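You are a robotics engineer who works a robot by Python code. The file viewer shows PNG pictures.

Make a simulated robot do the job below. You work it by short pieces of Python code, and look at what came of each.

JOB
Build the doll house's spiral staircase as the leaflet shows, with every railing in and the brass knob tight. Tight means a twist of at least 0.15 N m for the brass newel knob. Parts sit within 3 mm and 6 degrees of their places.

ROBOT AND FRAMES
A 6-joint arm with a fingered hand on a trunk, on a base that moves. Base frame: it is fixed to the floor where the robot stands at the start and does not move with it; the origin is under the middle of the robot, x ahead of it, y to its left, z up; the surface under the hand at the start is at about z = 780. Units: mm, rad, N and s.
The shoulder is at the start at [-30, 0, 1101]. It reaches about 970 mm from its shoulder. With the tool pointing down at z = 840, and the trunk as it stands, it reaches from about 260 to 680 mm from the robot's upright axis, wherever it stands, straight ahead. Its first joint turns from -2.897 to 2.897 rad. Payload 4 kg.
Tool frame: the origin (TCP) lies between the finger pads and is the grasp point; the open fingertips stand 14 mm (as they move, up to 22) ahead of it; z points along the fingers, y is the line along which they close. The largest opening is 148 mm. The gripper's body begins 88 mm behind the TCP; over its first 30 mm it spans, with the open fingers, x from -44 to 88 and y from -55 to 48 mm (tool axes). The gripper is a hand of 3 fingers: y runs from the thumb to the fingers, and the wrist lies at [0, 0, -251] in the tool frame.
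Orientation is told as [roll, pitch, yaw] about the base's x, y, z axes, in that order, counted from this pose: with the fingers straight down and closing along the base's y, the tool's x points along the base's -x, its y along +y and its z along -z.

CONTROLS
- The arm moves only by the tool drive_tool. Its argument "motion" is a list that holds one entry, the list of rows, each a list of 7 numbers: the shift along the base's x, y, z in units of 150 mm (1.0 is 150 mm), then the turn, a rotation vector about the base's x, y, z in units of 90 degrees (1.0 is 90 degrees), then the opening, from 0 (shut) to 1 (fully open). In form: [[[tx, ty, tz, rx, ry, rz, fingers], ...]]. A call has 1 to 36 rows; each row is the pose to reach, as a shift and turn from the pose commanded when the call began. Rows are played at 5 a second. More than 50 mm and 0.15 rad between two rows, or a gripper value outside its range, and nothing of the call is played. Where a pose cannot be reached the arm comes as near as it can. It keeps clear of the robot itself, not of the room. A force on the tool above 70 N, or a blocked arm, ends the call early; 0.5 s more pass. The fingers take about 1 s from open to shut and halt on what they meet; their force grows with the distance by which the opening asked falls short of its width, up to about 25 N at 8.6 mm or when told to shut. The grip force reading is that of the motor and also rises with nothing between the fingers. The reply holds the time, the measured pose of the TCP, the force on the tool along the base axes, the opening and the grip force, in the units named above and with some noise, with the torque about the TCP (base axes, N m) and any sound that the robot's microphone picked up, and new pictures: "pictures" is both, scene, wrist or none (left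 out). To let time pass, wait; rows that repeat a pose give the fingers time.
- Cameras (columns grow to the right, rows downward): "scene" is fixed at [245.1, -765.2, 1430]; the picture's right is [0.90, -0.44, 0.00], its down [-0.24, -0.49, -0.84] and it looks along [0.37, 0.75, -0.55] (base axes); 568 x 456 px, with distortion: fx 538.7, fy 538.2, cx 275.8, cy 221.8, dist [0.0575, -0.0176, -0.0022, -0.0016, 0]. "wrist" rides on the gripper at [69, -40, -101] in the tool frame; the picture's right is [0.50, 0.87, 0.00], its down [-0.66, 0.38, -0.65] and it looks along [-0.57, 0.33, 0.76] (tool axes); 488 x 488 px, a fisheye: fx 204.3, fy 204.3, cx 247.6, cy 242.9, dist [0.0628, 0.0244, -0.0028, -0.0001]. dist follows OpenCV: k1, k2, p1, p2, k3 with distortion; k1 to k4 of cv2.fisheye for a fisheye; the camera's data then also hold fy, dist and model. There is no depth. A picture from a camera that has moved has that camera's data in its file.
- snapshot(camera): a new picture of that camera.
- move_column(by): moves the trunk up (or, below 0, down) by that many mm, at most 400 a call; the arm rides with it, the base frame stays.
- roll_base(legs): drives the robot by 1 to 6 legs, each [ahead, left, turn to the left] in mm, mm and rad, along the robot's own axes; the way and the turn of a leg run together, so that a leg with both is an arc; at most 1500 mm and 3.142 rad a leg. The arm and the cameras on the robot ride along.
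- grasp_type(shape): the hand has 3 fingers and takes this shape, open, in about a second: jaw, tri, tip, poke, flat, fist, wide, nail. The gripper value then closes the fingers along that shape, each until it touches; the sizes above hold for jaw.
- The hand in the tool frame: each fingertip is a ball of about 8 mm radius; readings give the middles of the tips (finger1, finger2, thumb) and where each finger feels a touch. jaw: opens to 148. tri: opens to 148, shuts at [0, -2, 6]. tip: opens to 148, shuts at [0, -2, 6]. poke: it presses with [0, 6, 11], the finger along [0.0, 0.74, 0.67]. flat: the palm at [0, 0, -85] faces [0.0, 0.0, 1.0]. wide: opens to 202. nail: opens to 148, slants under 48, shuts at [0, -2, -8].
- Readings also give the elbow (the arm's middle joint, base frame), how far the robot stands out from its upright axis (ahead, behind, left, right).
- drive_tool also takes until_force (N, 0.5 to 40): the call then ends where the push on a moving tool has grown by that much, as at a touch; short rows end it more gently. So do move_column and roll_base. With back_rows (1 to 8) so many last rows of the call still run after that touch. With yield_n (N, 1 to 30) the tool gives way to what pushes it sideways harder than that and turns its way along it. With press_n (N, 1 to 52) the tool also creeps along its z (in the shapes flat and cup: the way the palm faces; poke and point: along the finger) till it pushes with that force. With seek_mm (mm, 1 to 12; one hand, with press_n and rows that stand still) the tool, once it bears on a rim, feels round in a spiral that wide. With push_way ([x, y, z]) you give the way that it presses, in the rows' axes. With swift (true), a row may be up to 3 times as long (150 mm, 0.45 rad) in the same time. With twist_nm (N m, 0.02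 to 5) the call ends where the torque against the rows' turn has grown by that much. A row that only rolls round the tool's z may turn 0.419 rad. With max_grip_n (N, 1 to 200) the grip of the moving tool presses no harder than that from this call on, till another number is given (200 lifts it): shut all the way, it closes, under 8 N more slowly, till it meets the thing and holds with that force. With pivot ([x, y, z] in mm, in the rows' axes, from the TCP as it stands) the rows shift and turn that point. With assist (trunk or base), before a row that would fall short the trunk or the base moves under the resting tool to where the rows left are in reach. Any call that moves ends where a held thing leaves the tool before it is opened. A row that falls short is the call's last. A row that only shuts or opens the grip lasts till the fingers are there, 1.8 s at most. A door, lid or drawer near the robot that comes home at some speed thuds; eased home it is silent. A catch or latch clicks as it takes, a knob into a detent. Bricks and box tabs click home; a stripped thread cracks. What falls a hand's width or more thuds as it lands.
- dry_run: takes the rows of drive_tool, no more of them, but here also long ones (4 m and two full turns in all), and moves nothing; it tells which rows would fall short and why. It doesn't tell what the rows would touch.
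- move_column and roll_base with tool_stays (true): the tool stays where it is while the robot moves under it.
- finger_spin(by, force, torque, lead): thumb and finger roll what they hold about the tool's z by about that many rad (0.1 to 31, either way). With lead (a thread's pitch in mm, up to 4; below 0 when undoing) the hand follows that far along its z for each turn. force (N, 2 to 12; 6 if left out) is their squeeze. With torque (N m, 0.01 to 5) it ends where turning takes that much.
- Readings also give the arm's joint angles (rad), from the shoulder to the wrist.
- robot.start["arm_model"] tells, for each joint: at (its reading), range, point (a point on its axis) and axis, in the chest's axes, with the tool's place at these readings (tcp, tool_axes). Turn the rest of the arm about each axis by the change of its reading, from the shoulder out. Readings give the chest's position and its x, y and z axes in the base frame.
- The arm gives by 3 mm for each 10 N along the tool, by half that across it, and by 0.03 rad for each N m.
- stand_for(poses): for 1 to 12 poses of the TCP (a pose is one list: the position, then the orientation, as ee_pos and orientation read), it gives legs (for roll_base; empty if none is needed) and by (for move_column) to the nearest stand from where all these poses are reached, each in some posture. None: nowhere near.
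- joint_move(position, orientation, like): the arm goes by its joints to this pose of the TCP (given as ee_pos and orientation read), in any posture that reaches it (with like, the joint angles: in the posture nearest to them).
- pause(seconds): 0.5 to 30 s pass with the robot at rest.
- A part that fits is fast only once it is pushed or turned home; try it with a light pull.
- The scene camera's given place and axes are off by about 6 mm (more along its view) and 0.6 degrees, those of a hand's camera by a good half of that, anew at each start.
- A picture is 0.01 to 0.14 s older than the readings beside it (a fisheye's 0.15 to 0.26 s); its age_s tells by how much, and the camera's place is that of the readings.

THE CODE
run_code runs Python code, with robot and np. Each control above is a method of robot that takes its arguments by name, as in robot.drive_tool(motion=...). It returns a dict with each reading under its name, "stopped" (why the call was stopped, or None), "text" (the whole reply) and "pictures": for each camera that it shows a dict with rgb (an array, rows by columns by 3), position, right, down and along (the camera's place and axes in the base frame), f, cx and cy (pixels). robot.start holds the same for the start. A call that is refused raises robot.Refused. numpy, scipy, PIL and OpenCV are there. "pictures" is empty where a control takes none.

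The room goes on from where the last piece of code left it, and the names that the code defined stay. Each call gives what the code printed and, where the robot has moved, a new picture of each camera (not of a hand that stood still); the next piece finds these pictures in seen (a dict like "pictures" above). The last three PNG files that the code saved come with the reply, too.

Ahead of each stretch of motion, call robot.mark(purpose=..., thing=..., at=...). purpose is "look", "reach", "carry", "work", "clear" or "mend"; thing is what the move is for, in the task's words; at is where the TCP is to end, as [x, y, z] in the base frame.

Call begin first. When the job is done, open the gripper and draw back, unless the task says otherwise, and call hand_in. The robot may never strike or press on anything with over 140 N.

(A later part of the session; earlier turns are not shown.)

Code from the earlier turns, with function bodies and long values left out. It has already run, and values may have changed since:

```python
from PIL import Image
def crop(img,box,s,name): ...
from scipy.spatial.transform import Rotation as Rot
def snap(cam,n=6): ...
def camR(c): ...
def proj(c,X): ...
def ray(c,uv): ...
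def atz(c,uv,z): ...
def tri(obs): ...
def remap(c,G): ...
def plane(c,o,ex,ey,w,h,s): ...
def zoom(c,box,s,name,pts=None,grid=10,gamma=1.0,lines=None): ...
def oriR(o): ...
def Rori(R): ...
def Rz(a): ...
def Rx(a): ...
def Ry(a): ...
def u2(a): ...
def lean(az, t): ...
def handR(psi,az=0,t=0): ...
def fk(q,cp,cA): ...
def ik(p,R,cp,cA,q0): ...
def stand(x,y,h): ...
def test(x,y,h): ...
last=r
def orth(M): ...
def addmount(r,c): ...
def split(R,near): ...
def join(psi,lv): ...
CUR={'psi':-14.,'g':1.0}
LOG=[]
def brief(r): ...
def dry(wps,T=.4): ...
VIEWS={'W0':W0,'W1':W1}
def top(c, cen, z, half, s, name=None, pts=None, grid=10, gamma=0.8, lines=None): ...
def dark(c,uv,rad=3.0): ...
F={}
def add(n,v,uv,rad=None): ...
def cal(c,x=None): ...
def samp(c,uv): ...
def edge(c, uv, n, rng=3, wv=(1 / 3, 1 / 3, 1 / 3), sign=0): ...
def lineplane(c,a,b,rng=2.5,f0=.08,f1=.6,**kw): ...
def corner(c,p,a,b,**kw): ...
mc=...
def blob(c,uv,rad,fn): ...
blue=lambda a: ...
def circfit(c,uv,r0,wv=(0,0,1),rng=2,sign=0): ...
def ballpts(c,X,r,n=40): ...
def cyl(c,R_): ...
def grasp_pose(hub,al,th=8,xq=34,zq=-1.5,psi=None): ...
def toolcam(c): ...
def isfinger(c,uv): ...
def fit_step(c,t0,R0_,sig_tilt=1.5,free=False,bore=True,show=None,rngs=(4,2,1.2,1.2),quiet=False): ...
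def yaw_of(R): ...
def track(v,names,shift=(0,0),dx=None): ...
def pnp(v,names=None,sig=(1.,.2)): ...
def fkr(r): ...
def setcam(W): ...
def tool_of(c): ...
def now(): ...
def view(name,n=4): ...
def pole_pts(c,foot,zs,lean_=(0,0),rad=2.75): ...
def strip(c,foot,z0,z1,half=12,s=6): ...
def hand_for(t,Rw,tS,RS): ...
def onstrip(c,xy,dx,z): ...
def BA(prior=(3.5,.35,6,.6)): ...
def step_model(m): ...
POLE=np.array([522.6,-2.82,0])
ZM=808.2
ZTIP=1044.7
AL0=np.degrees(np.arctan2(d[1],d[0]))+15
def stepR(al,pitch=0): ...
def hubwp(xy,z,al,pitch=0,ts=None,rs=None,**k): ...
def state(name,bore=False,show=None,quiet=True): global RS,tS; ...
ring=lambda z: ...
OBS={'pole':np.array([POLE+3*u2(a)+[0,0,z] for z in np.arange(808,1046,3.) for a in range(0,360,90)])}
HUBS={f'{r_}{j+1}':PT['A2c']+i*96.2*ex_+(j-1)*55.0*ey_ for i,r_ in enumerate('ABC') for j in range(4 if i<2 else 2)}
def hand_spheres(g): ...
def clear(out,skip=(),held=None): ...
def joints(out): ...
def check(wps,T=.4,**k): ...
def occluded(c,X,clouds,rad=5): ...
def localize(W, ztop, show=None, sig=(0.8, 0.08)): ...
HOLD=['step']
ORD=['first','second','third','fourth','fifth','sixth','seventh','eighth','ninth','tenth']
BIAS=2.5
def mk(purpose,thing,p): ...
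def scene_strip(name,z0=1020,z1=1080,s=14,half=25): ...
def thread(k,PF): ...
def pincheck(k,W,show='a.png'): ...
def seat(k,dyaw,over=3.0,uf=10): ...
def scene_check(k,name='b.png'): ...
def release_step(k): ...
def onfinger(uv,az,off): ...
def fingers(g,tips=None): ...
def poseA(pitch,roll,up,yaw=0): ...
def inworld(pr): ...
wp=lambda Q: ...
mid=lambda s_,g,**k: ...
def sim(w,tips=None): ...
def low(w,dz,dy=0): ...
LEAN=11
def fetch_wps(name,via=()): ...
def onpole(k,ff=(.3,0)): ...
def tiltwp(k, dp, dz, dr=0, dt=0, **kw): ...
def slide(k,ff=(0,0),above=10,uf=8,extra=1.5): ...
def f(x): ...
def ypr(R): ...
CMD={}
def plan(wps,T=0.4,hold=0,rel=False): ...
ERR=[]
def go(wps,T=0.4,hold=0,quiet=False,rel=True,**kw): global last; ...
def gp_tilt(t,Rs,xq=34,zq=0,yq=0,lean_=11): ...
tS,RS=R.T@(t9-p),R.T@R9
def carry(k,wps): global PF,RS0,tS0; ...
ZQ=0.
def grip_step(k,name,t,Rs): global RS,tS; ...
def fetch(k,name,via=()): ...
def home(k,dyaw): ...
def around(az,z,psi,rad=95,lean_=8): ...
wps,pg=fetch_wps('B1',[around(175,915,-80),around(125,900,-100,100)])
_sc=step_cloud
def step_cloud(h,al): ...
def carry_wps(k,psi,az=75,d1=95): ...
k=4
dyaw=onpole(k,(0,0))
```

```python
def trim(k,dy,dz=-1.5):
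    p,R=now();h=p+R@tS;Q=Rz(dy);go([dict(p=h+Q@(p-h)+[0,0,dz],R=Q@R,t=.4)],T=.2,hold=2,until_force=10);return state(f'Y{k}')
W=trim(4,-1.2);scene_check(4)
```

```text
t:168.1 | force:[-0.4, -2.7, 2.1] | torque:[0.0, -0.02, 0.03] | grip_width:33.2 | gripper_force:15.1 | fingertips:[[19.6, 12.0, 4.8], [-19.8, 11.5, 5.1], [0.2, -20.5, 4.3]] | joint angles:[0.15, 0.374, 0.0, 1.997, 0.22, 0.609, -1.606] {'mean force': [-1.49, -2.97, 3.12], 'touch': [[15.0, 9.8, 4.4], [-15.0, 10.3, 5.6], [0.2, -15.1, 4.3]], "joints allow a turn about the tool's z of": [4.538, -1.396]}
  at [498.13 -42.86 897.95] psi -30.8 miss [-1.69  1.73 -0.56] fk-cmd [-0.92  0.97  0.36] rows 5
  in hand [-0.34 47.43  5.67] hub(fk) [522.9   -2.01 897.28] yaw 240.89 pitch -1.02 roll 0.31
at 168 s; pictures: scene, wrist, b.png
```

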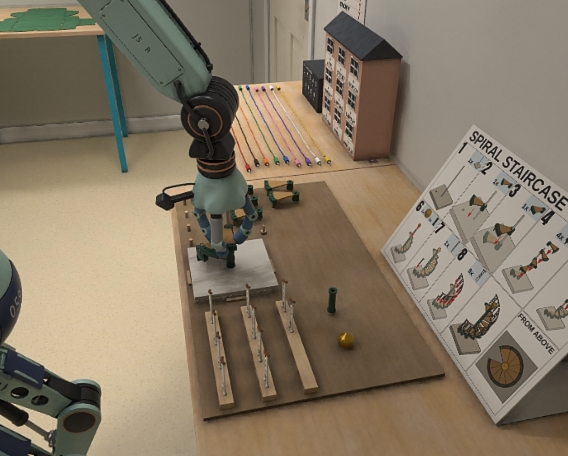

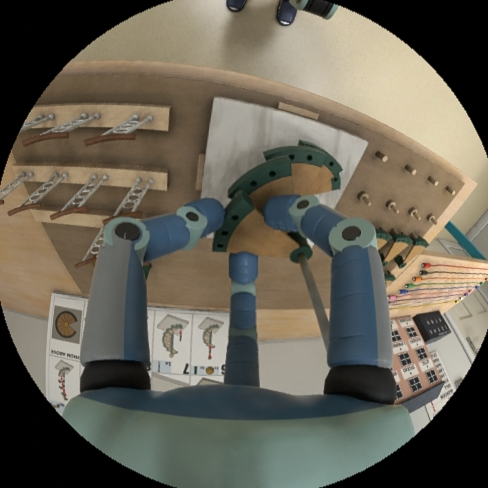

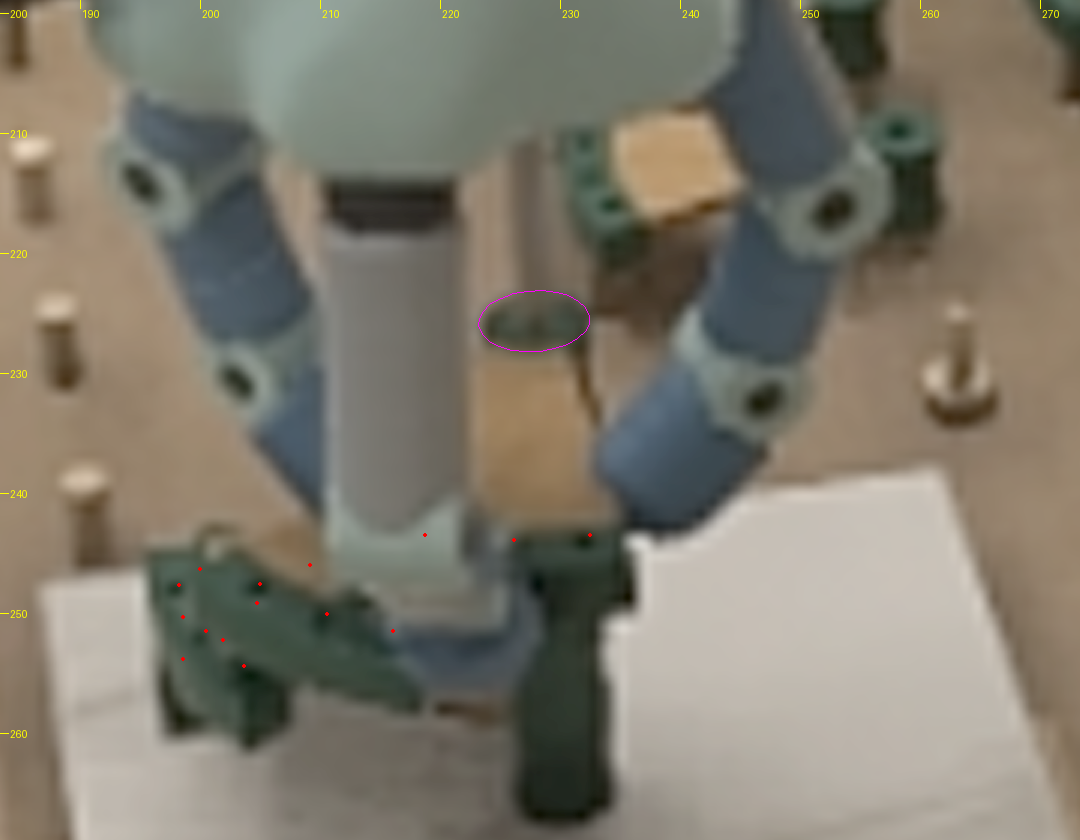

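```python
HIST=[]
_dt=robot.drive_tool
class RB_:
    pass
def go(wps,T=0.4,hold=0,quiet=False,rel=True,**kw):
    global last
    rows,out=plan(wps,T,hold,rel)
    r=robot.drive_tool(motion=[rows],**kw);last=r;LOG.append(r);CUR['g']=out[-1][7];HIST.append((rows,r,hold))
    if not r['stopped']: CUR['psi']=out[-1][3]
    p,R=now();d=np.array(rows[-1])
    if r['stopped'] or not CMD: CMD.update(p=p.copy(),R=R.copy());e=np.zeros(3)
    else:
        CMD['p']=CMD['p']+150*d[:3];CMD['R']=Rot.from_rotvec(d[3:6]*np.pi/2).as_matrix()@CMD['R'];e=p-CMD['p'];ERR.append(e)
        g_=.2 if np.linalg.norm(d[:3])*150>8 and hold>=2 and np.linalg.norm(r['force'])<2 else 0
        CMD['p']=CMD['p']+g_*e;CMD['R']=Rot.from_rotvec(g_*Rot.from_matrix(R@CMD['R'].T).as_rotvec()).as_matrix()@CMD['R']
    if not quiet or r['stopped']: brief(r)
    print('  at',p,'psi %.1f'%CUR['psi'],'miss',p-out[-1][:3],'fk-cmd',e,'rows',len(rows))
    return r
def home(k,dyaw):
    if abs(dyaw)>2.2: raise RuntimeError('yaw')
    W=seat(k,dyaw*.5,over=4);zoom(W,(200,140,330,280),7,'a.png',gamma=.7);scene_check(k);p,R=now();a=(p+R@tS)[2]-ZM-18*(k+1);print('  above seat %.2f'%a)
    if a>1.5 or last.get('mean force',last['force'])[2]<1.2 and not last['stopped']: raise RuntimeError('not seated')
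release_step(4)
k=5;fetch(k,'B2',[around(205,935,-55,88),around(160,930,-85,92),around(110,905,-102,110)]);carry(k,carry_wps(k,1,55))
```

```text
at [497.35 -48.47 924.04] psi -30.9 miss [ 1.61 -1.22  0.09] fk-cmd [ 0.68 -0.25  0.44] rows 5
17 {'pole': (14.2, 0.0), 'B2': (9.5, 16.0), 'B3': (13.1, 16.0), 's4': (15.0, 0.2)} J5 -0.34..0.25 J6min 0.39 J7 -1.57..0.64 J4min 1.85 err 0.0 maxdq 0.35
  at [601.37 157.15 833.55] psi -103.4 miss [0.27 0.46 0.16] fk-cmd [0.27 0.46 0.16] rows 19
step fit d [ 0.46 -0.14 -0.11  0.21 -0.24  5.51] sd [0.17 0.22 0.25 0.37 0.33 0.3 ] n 37 rms 0.17 holes [ 0.    0.   -0.11  0.11  0.31 -1.96 -0.   -0.05] {}
Traceback (most recent call last):
  File "code68", line 25, in <module>
    k=5;fetch(k,'B2',[around(205,935,-55,88),around(160,930,-85,92),around(110,905,-102,110)]);carry(k,carry_wps(k,1,55))
        ~~~~~^^^^^^^^^^^^^^^^^^^^^^^^^^^^^^^^^^^^^^^^^^^^^^^^^^^^^^^^^^^^^^^^^^^^^^^^^^^^^^^^^
  File "code64", line 22, in fetch
    if np.linalg.norm(t-HUBS[name])>4 or abs(yaw_of(Rs)-166.5)>2: raise RuntimeError('fit')
                                                                  ^^^^^^^^^^^^^^^^^^^^^^^^^
RuntimeError: fit
at 175 s; pictures: scene, wrist
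```

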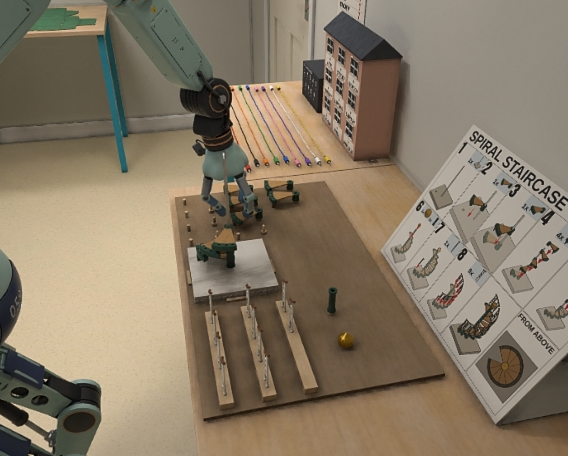

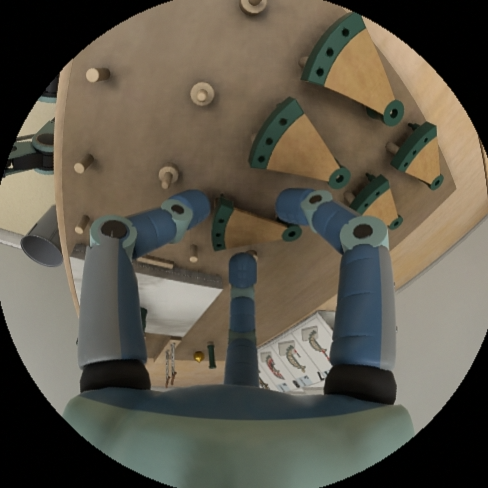

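```python
W=VIEWS['P5'];c=cal(W)
t,Rs=fit_step(c,HUBS['B2'],Rz(186),sig_tilt=2,show='a.png',rngs=(6,4,2,1.2));print(t,ypr(Rs))
ims=[np.array(top(cal(VIEWS[v]),(635,170),815,(65,65),5)) for v in('T3','P4','G4','T4','Y4','P5')]
Image.fromarray(np.vstack([np.hstack(ims[:3]),np.hstack(ims[3:])])).save('b.png')
print(LOG[-1]['text'])
```

```text
step fit d [ 0.46 -0.19 -0.11 -0.52 -0.25 -1.15] sd [0.08 0.15 0.15 0.33 0.2  0.18] n 41 rms 0.11 holes [-0.04  0.    0.14 -0.06  0.05  0.04 -0.01 -0.02] {}
[648.24 145.3  814.89] yaw 184.9 pitch 0.3 roll -0.5
t: 174.8
ee_pos: [601.7, 158.3, 832.9]
orientation: [0.194, 0.002, -1.806]
force: [0.2, -0.5, -0.4]
mean force: [0.15, 0.08, -0.28]
torque: [0.01, 0.01, 0.0]
grip_width: 45.2
gripper_force: 0.0
shape: jaw
fingertips: [[27.6, 15.8, 5.9], [-26.7, 15.5, 5.9], [0.1, -31.2, 5.7]]
joint angles: [-0.368, 0.592, 0.0, 1.855, -0.319, 0.387, 0.635]
elbow: [343.5, 125.8, 1351.1]
joints allow a turn about the tool's z of: [2.269, -3.665]
trunk travel left (down, up): [-253.0, 64.0]
robot x, y, heading: [93.9, 100.4, -0.245]
stands out: [513.0, 291.0, 355.0, 260.0]
chest position: [36.7, 115.1, 1106.2]
chest axes: [[0.9589, -0.2394, -0.1522], [0.2423, 0.9702, 0.0], [0.1477, -0.0369, 0.9883]]
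at 175 s; pictures: a.png, b.png
```

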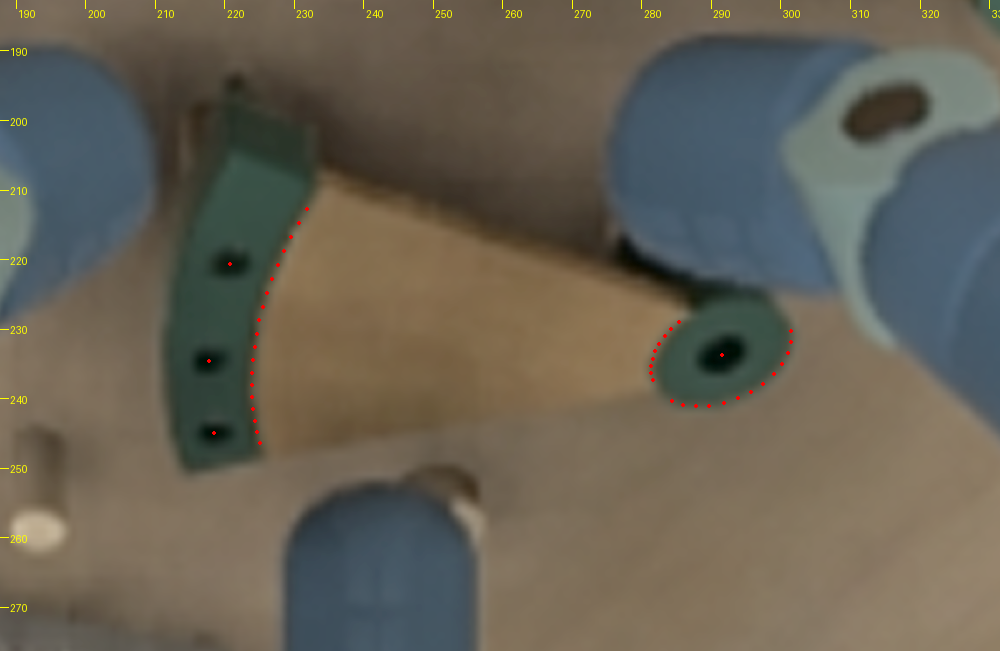

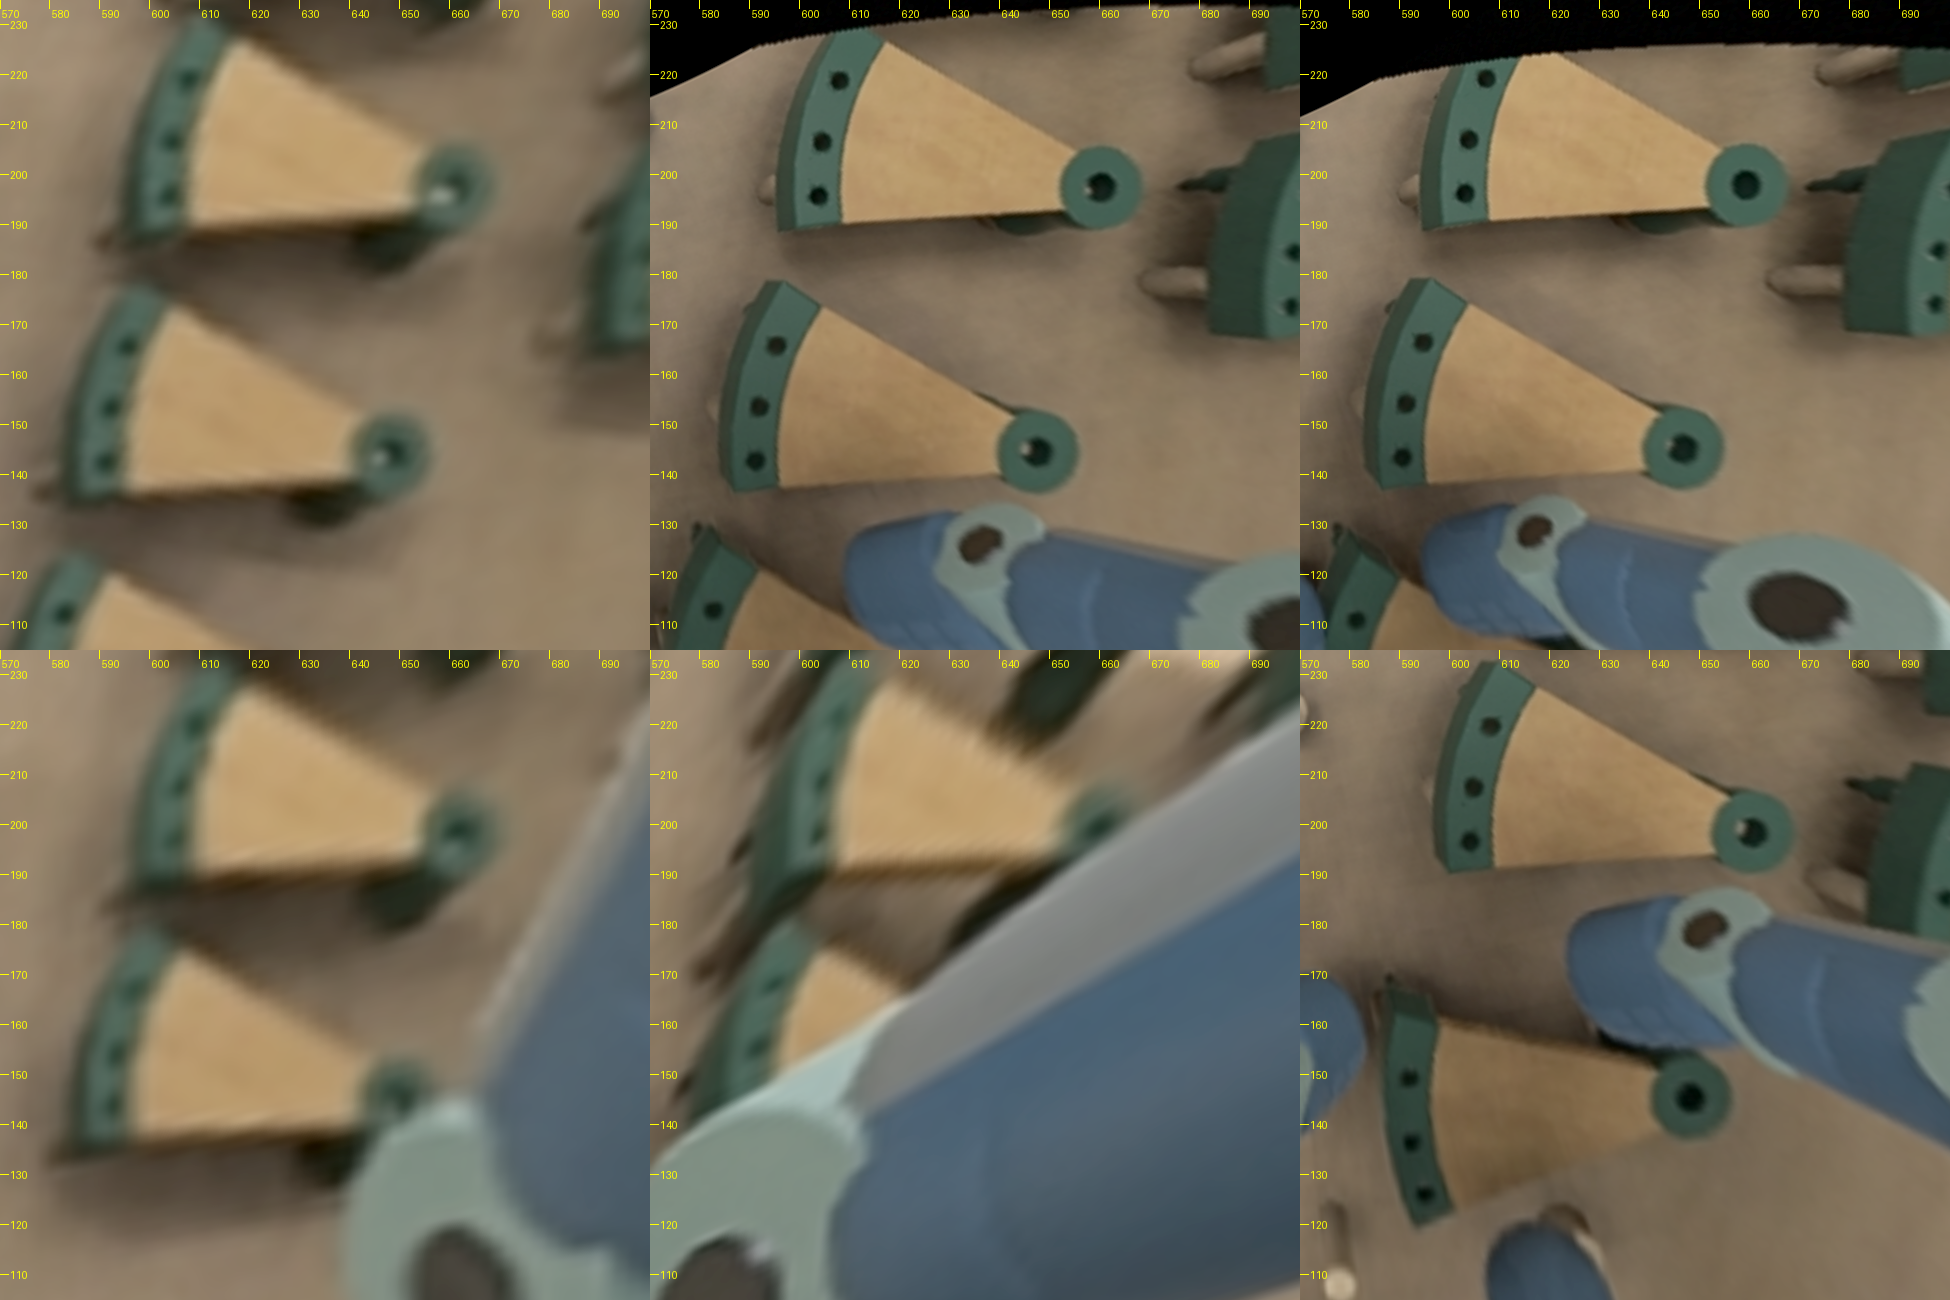

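```python
def marble_check():
    S=snap('scene',6);out=[]
    for i in(0,1,2,3):
        q=np.array(mc['S0']);out.append(corner(S,q[i],q[i-1],q[(i+1)%4],f1=.25,wv=(0,0,1))-F[f'm{i}']['S0'])
    print('marble corners moved (px)',np.round(out,2).tolist());return S
S=marble_check();scene_check(4)
def fetch_wps(name,via=()):
    pg,Rg=grasp_pose(HUBS[name],166.5,LEAN,34,ZQ)
    return [dict(w,v=160,w=.55) for w in via]+[dict(p=pg+[-2,-4,62],R=Rg,psi=-104,v=150,w=.55),dict(p=pg+[0,0,17],v=60)],pg
pg,Rg=grasp_pose(t,yaw_of(Rs),LEAN,34.2,ZQ)
mk('reach','sixth step of the staircase',pg)
r=go([dict(p=pg+[0,0,16],R=Rg,v=40,w=.4)],hold=2,quiet=True,rel=False)
W=view('P5b');t,Rs=fit_step(cal(W),t,Rs,sig_tilt=.3,show='a.png');print(t,ypr(Rs))
```

```text
marble corners moved (px) [[0.09, 0.0], [0.06, -0.2], [-0.04, -0.13], [0.47, 0.15]]
  at [599.65 140.92 834.44] psi -85.1 miss [-0.56 -0.3   0.15] fk-cmd [-0.56 -0.3   0.15] rows 9
step fit d [ 0.02 -0.29 -0.2   0.02  0.04  0.1 ] sd [0.14 0.12 0.17 0.2  0.18 0.14] n 52 rms 0.12 holes [-0.12 -0.    0.05 -0.11  0.   -0.03 -0.07 -0.06] {}
[648.26 145.01 814.7 ] yaw 185.0 pitch 0.2 roll -0.5
at 177 s; pictures: scene, wrist, b.png, a.png
```

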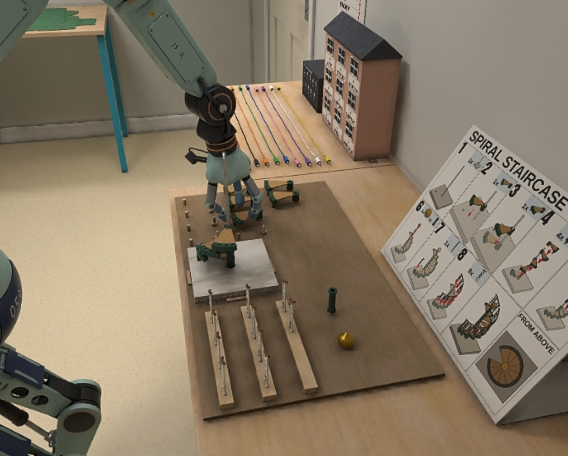

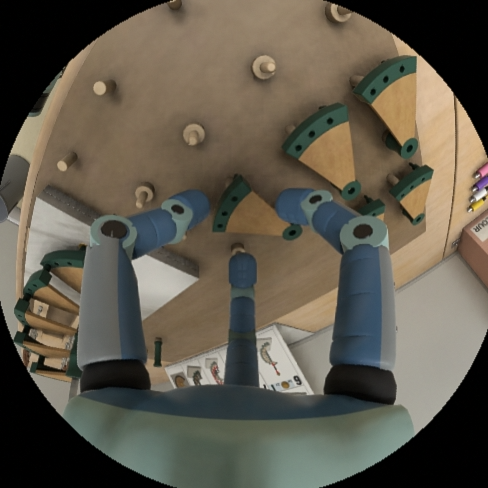

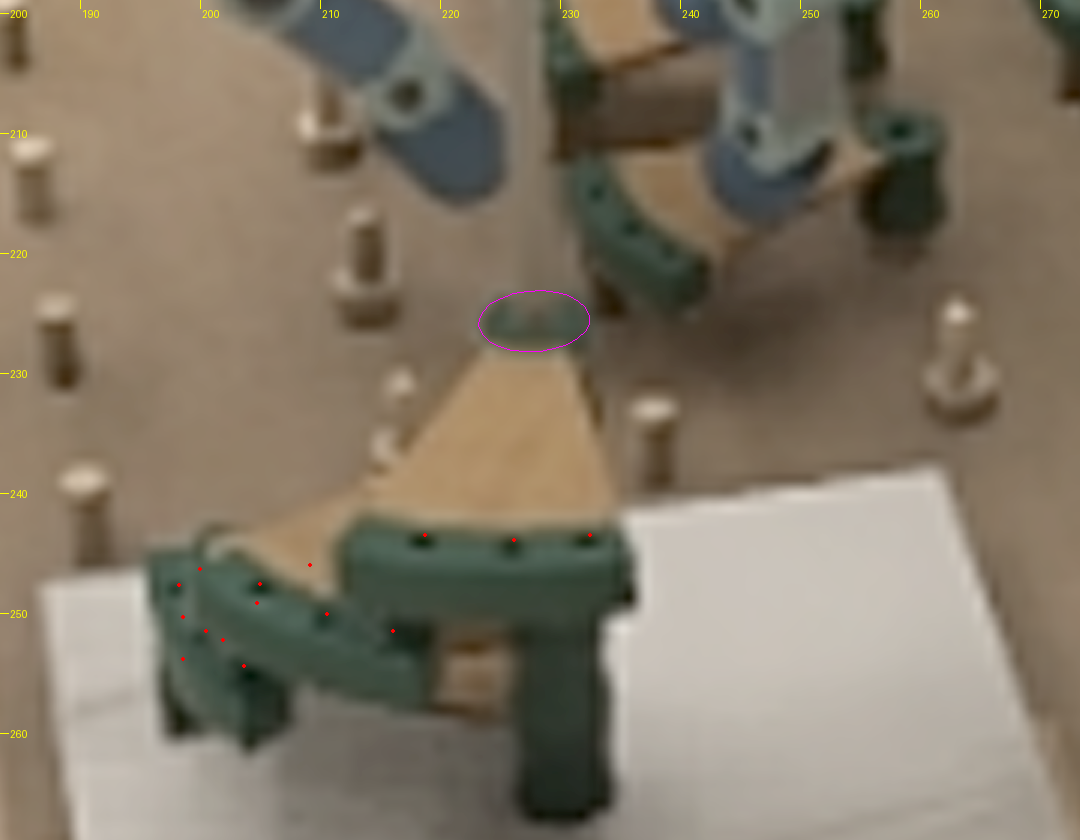

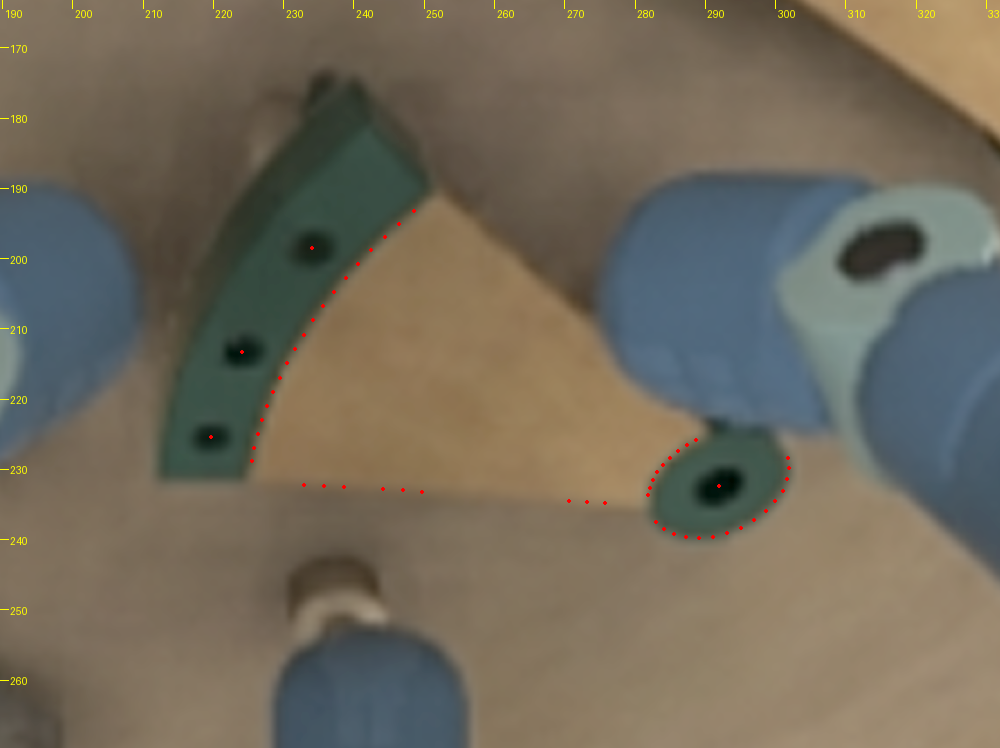

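```python
import inspect
mk('reach','sixth step of the staircase',grasp_pose(t,yaw_of(Rs),LEAN,34.2,ZQ)[0])
grip_step(5,'B2',t,Rs); HOLD[0]='step'
wps=carry_wps(5,1,55);check(wps,held=step_cloud(np.zeros(3),0)@RS.T+tS)
```

```text
  at [601.88 141.76 818.37] psi -85.1 miss [1.87 1.04 0.22] fk-cmd [1.42 0.8  0.34] rows 6
  before closing: hub [-0.19 44.87 13.23] tips over tread 0.54
  at [599.9  141.35 816.92] psi -85.0 miss [-0.85 -0.12 -0.74] fk-cmd [ 0.28  0.52 -0.47] rows 4
  before closing: hub [ 0.19 47.49 11.78] tips over tread -1.32
t:180.6 | force:[0.3, 1.0, 0.1] | torque:[0.01, 0.03, 0.01] | grip_width:31.2 | gripper_force:10.0 | fingertips:[[20.5, 10.5, 6.8], [-19.9, 11.0, 5.1], [0.1, -21.0, 4.9]] | joint angles:[-0.304, 0.616, 0.0, 1.871, -0.122, 0.318, 0.077] {'mean force': [-0.05, 0.59, 0.37], 'touch': [[16.1, 9.8, 6.7], [-12.7, 9.7, 4.8], [0.7, -15.7, 5.0]], "joints allow a turn about the tool's z of": [2.967, -3.142]}
  at [599.9  141.39 816.92] psi -85.0 miss [-0.    0.05 -0.01] fk-cmd [ 0.28  0.57 -0.48] rows 4
  in hand [-0.42 47.11 10.05] hub(fk) [647.92 145.16 816.07] yaw 185.22 pitch -1.63 roll -2.11
  tips [[36.6, -21.0, -3.5], [36.5, 19.3, -0.3], [68.0, -0.6, -6.1]]
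rows 18 {'pole': (7.5, 17.0)} J5 -0.12..0.17 J6min 0.32 J7 -2.08..0.08 J4min 1.66 err 0.0 maxdq 0.20
at 181 s; pictures: scene, wrist
```

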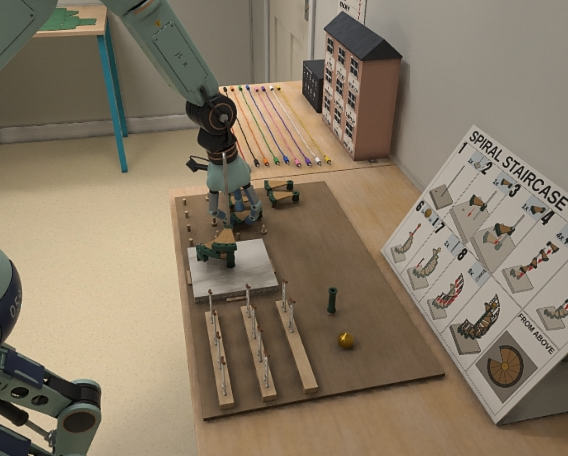

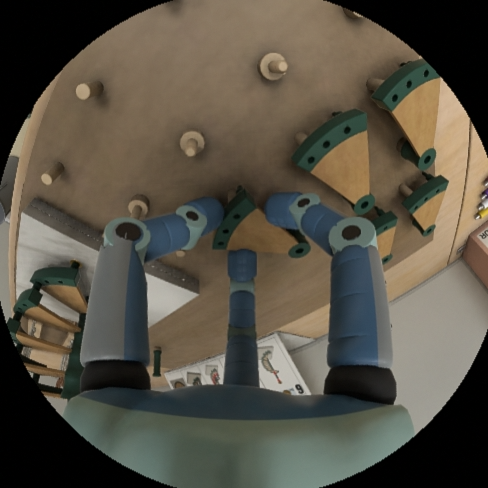

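```python
carry(5,carry_wps(5,1,55))
```

```text
18 {'pole': (7.5, 17.0)} J5 -0.12..0.17 J6min 0.32 J7 -2.08..0.08 J4min 1.66 err 0.0 maxdq 0.20
t:184.7 | force:[-0.5, -0.1, 0.7] | torque:[0.01, -0.03, 0.02] | grip_width:31.1 | gripper_force:10.9 | fingertips:[[21.7, 12.0, 5.7], [-19.9, 11.0, 5.1], [0.1, -21.0, 4.9]] | joint angles:[0.168, 0.192, 0.0, 1.688, 0.168, 1.136, -2.075] {'mean force': [0.02, 0.06, -0.14], 'touch': [[15.2, 10.5, 5.6], [-13.7, 10.2, 5.6], [-0.1, -15.3, 5.9]], "joints allow a turn about the tool's z of": [5.061, -0.873]}
  at [ 523.42  -50.8  1073.4 ] psi 1.2 miss [ 0.07 -0.19 -0.07] fk-cmd [ 0.07 -0.19 -0.07] rows 20
  in hand [-0.76 47.69  9.61] hub(fk) [ 523.43   -2.27 1069.77] yaw 270.84 pitch 1.84 roll 0.77
  tips [[35.9, -22.3, -2.2], [36.9, 19.2, -0.8], [68.6, -0.6, -6.0]]
  pole in fk frame [ 523.33   -2.12 1044.57] n 71 16 x [-0.22 -0.46 -0.81 -0.04 -0.    0.01]
  hub bottom [ 523.68   -2.85 1051.78]
at 185 s; pictures: scene, wrist, a.png, b.png
```

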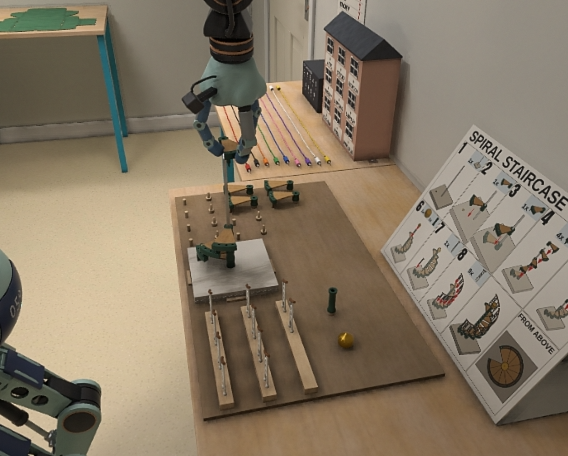

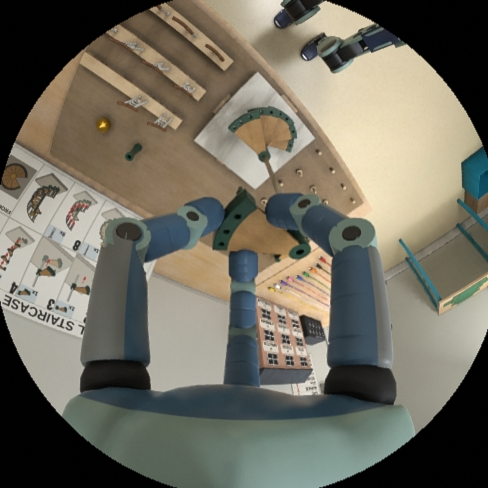

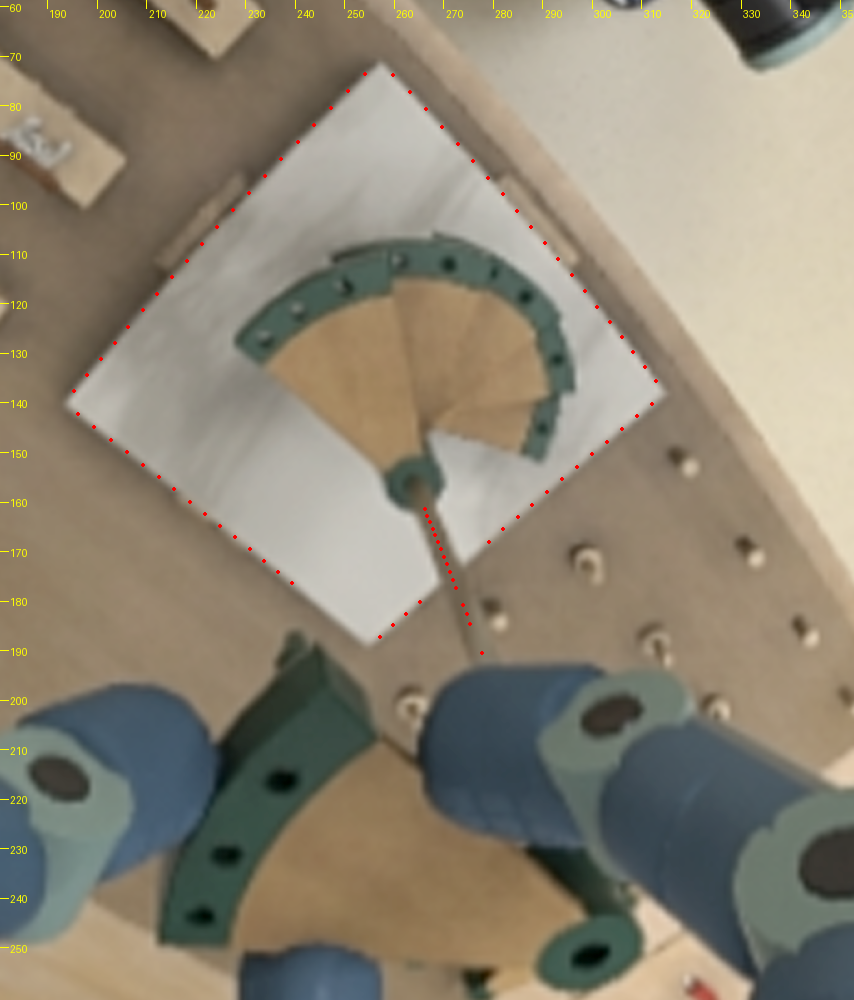

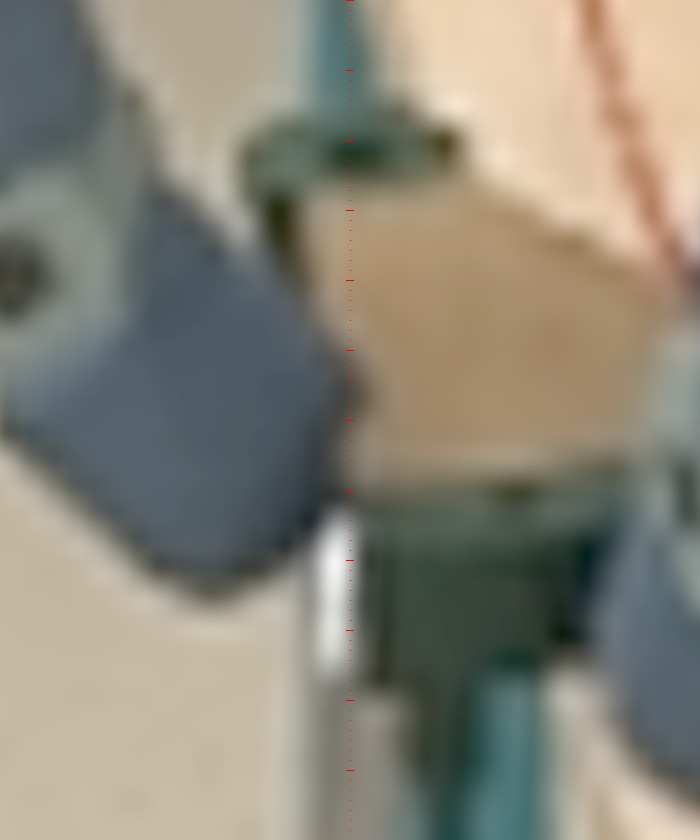

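```python
dyaw=onpole(5,(0,0));print(dyaw)
```

```text
t:187.7 | force:[1.4, 0.2, -0.6] | torque:[0.03, 0.0, 0.01] | grip_width:30.1 | gripper_force:10.1 | fingertips:[[21.7, 12.0, 5.7], [-19.9, 11.0, 5.1], [0.7, -20.4, 6.4]] | joint angles:[0.154, 0.223, 0.0, 1.733, 0.152, 1.059, -2.073] {'mean force': [-0.43, 0.42, 0.01], 'touch': [[15.7, 10.4, 6.2], [-13.8, 9.5, 5.1], [0.5, -15.3, 5.3]], "joints allow a turn about the tool's z of": [5.061, -0.873]}
  at [ 523.93  -49.8  1043.14] psi 1.7 miss [0.12 0.4  0.25] fk-cmd [0.17 0.25 0.19] rows 14
  in hand [-0.9  47.78  7.71] hub(fk) [ 523.57   -1.46 1040.63] yaw 271.38 pitch 0.07 roll 0.59
  side correction -0.03 0.04
t:193.1 | force:[0.3, -2.6, -0.3] | torque:[0.02, -0.01, -0.04] | grip_width:31.0 | gripper_force:14.8 | fingertips:[[20.6, 12.8, 5.1], [-19.9, 11.0, 5.1], [0.0, -20.6, 5.4]] | joint angles:[0.136, 0.379, 0.0, 1.855, 0.161, 0.773, -2.098] {'mean force': [0.07, -2.91, 0.46], 'touch': [[16.1, 11.1, 4.7], [-14.0, 10.1, 5.0], [0.4, -15.1, 5.8]], "joints allow a turn about the tool's z of": [5.061, -0.873]}
  at [524.5  -48.97 930.28] psi 1.8 miss [0.54 0.48 0.3 ] fk-cmd [0.68 0.68 0.46] rows 10
  in hand [-0.99 47.3   6.45] hub(fk) [524.1   -1.28 928.06] yaw 271.57 pitch 0.05 roll 0.46
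   lower hole [ 0.22 -1.48] r 57.54   lower hole [ 0.38 -1.74] r 57.52
   lower step yaw err [-0.42 -0.86] pin yaw err 0.30 pin above 5.8
-0.9468216636635702
at 193 s; pictures: scene, wrist, a.png
```

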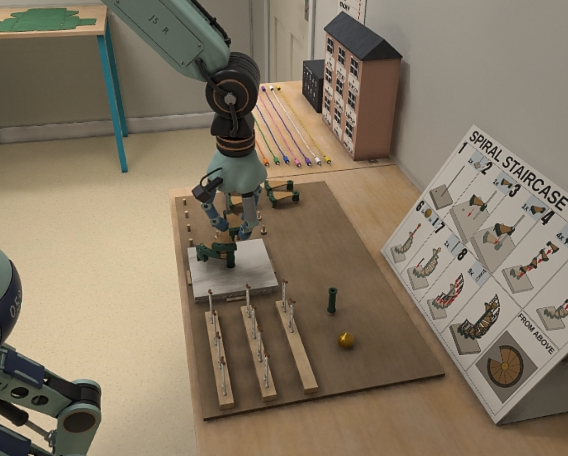

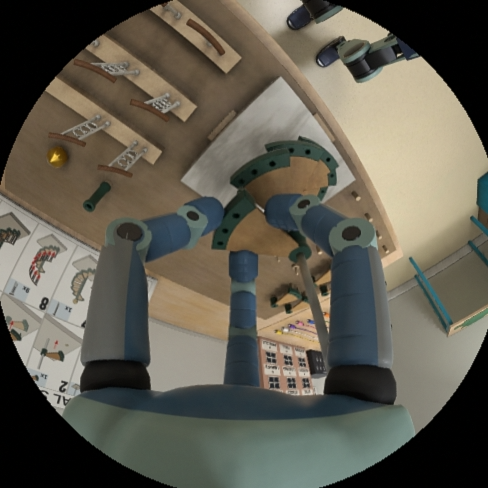

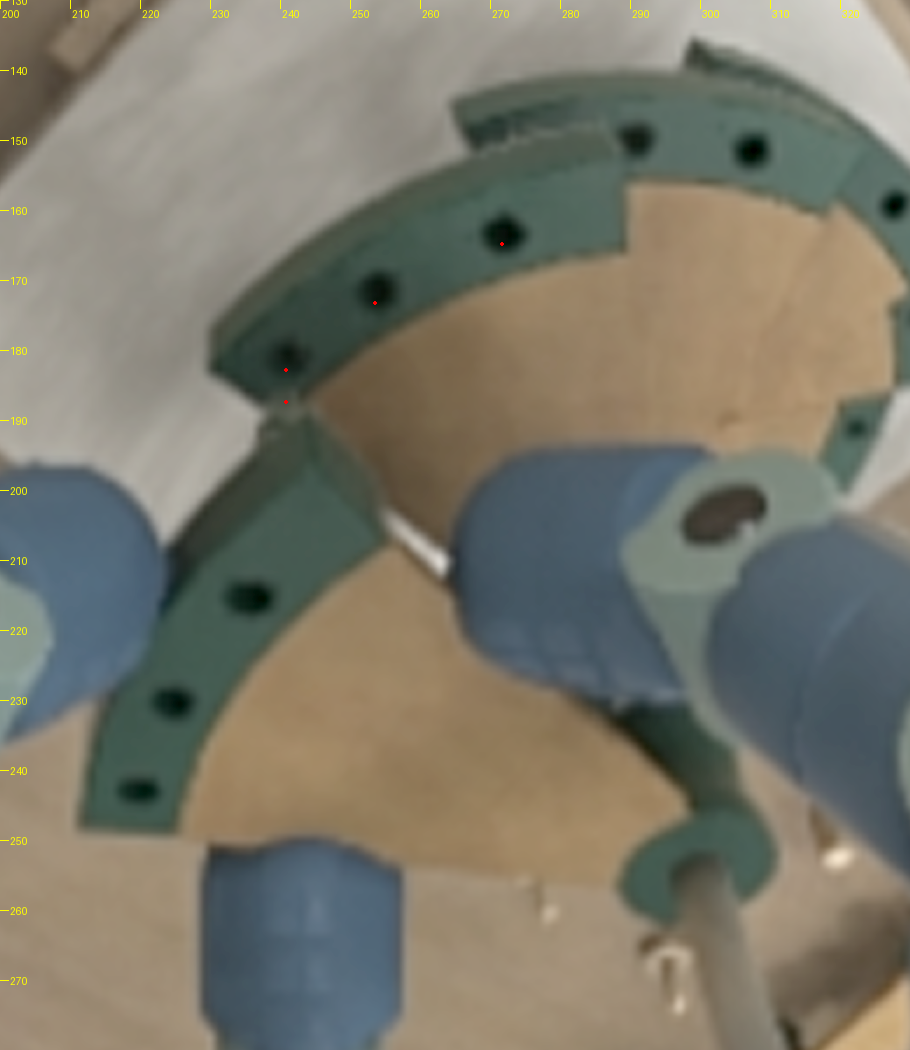

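```python
home(5,dyaw)
```

```text
t:196.4 | force:[-0.7, -0.8, -1.4] | torque:[-0.11, -0.1, 0.02] | grip_width:31.0 | gripper_force:10.9 | fingertips:[[18.0, 10.9, 5.2], [-18.2, 10.1, 4.3], [0.6, -19.2, 3.5]] | joint angles:[0.134, 0.407, 0.0, 1.866, 0.159, 0.735, -2.093] {'mean force': [0.11, -0.31, 1.72], 'touch': [[16.5, 9.5, 2.0], [-15.3, 9.8, 2.9], [0.6, -15.3, 3.3]], "joints allow a turn about the tool's z of": [5.061, -0.873]}
  at [523.36 -48.99 913.71] psi 1.5 miss [-0.75 -0.02 -0.71] fk-cmd [-0.07  0.66 -0.25] rows 14
  in hand [-1.6  47.54  2.71] hub(fk) [523.74  -1.37 915.03] yaw 270.96 pitch -1.70 roll -0.25
  above seat -1.17
at 196 s; pictures: scene, wrist, a.png, b.png
```

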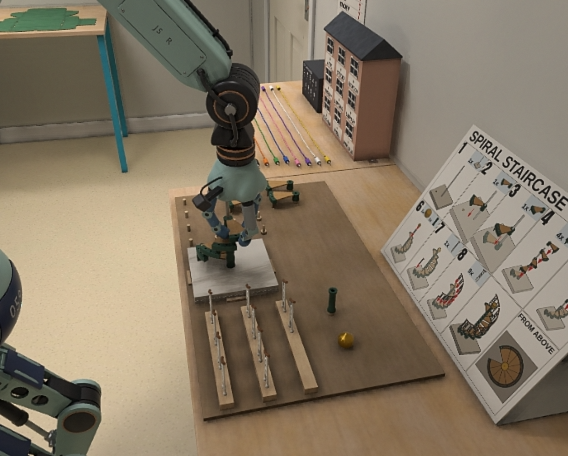

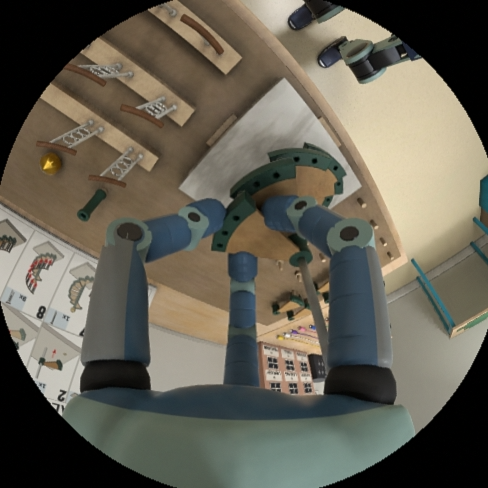

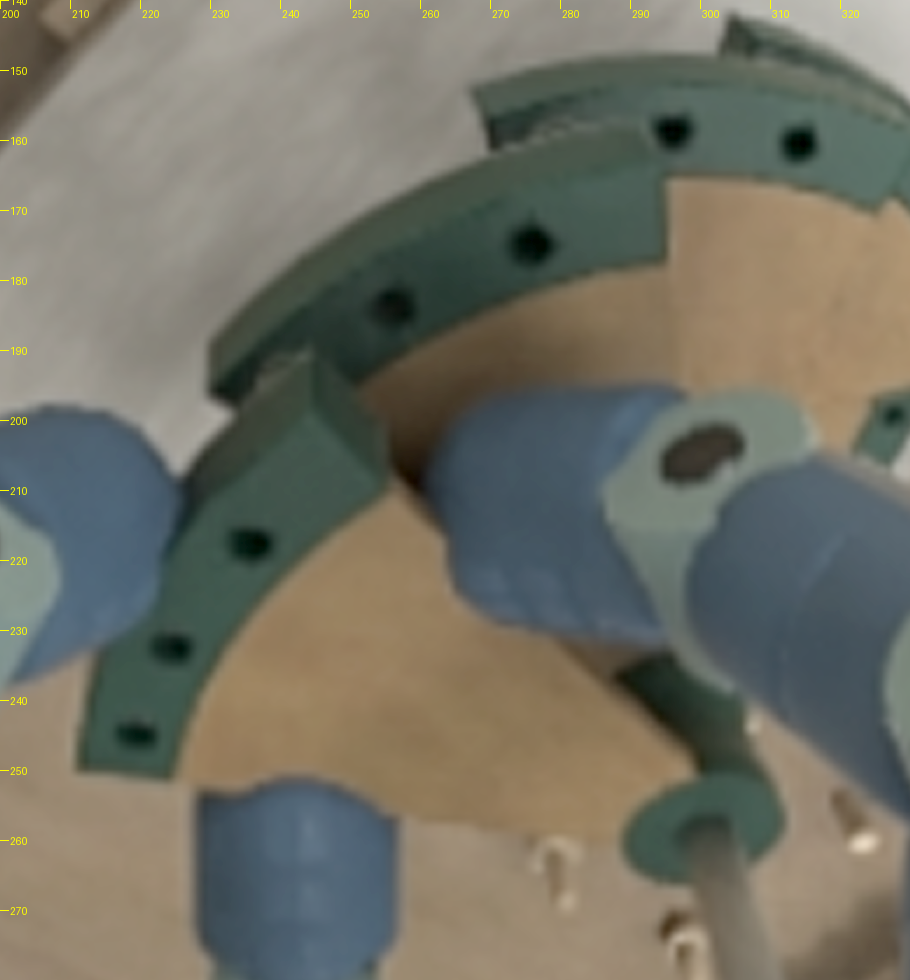

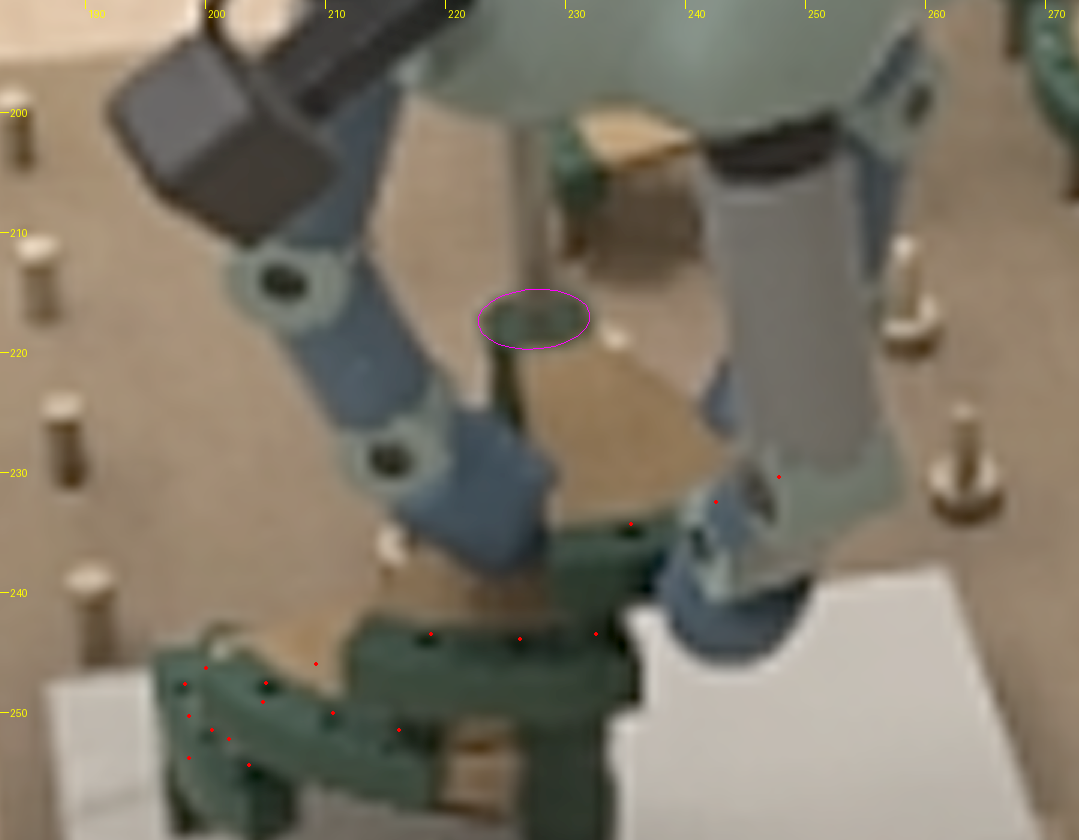

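```python
release_step(5)
via=[around(305,980,-22,88),around(350,985,-55,105),around(30,950,-90,150)]
wps,pg=fetch_wps('B3',via);check(wps);print(pg)
```

```text
at [523.37 -54.7  939.96] psi 1.4 miss [-0.11 -0.71  0.25] fk-cmd [-0.17 -0.18  0.05] rows 5
rows 26 {'pole': (11.0, 0.0), 'B3': (10.4, 25.0), 'B4': (14.5, 25.0), 's5': (14.8, 0.0)} J5 -0.35..0.15 J6min 0.45 J7 -2.06..0.76 J4min 1.28 err 0.0 maxdq 0.15
[613.65 210.03 818.39]
at 199 s; pictures: scene, wrist
```

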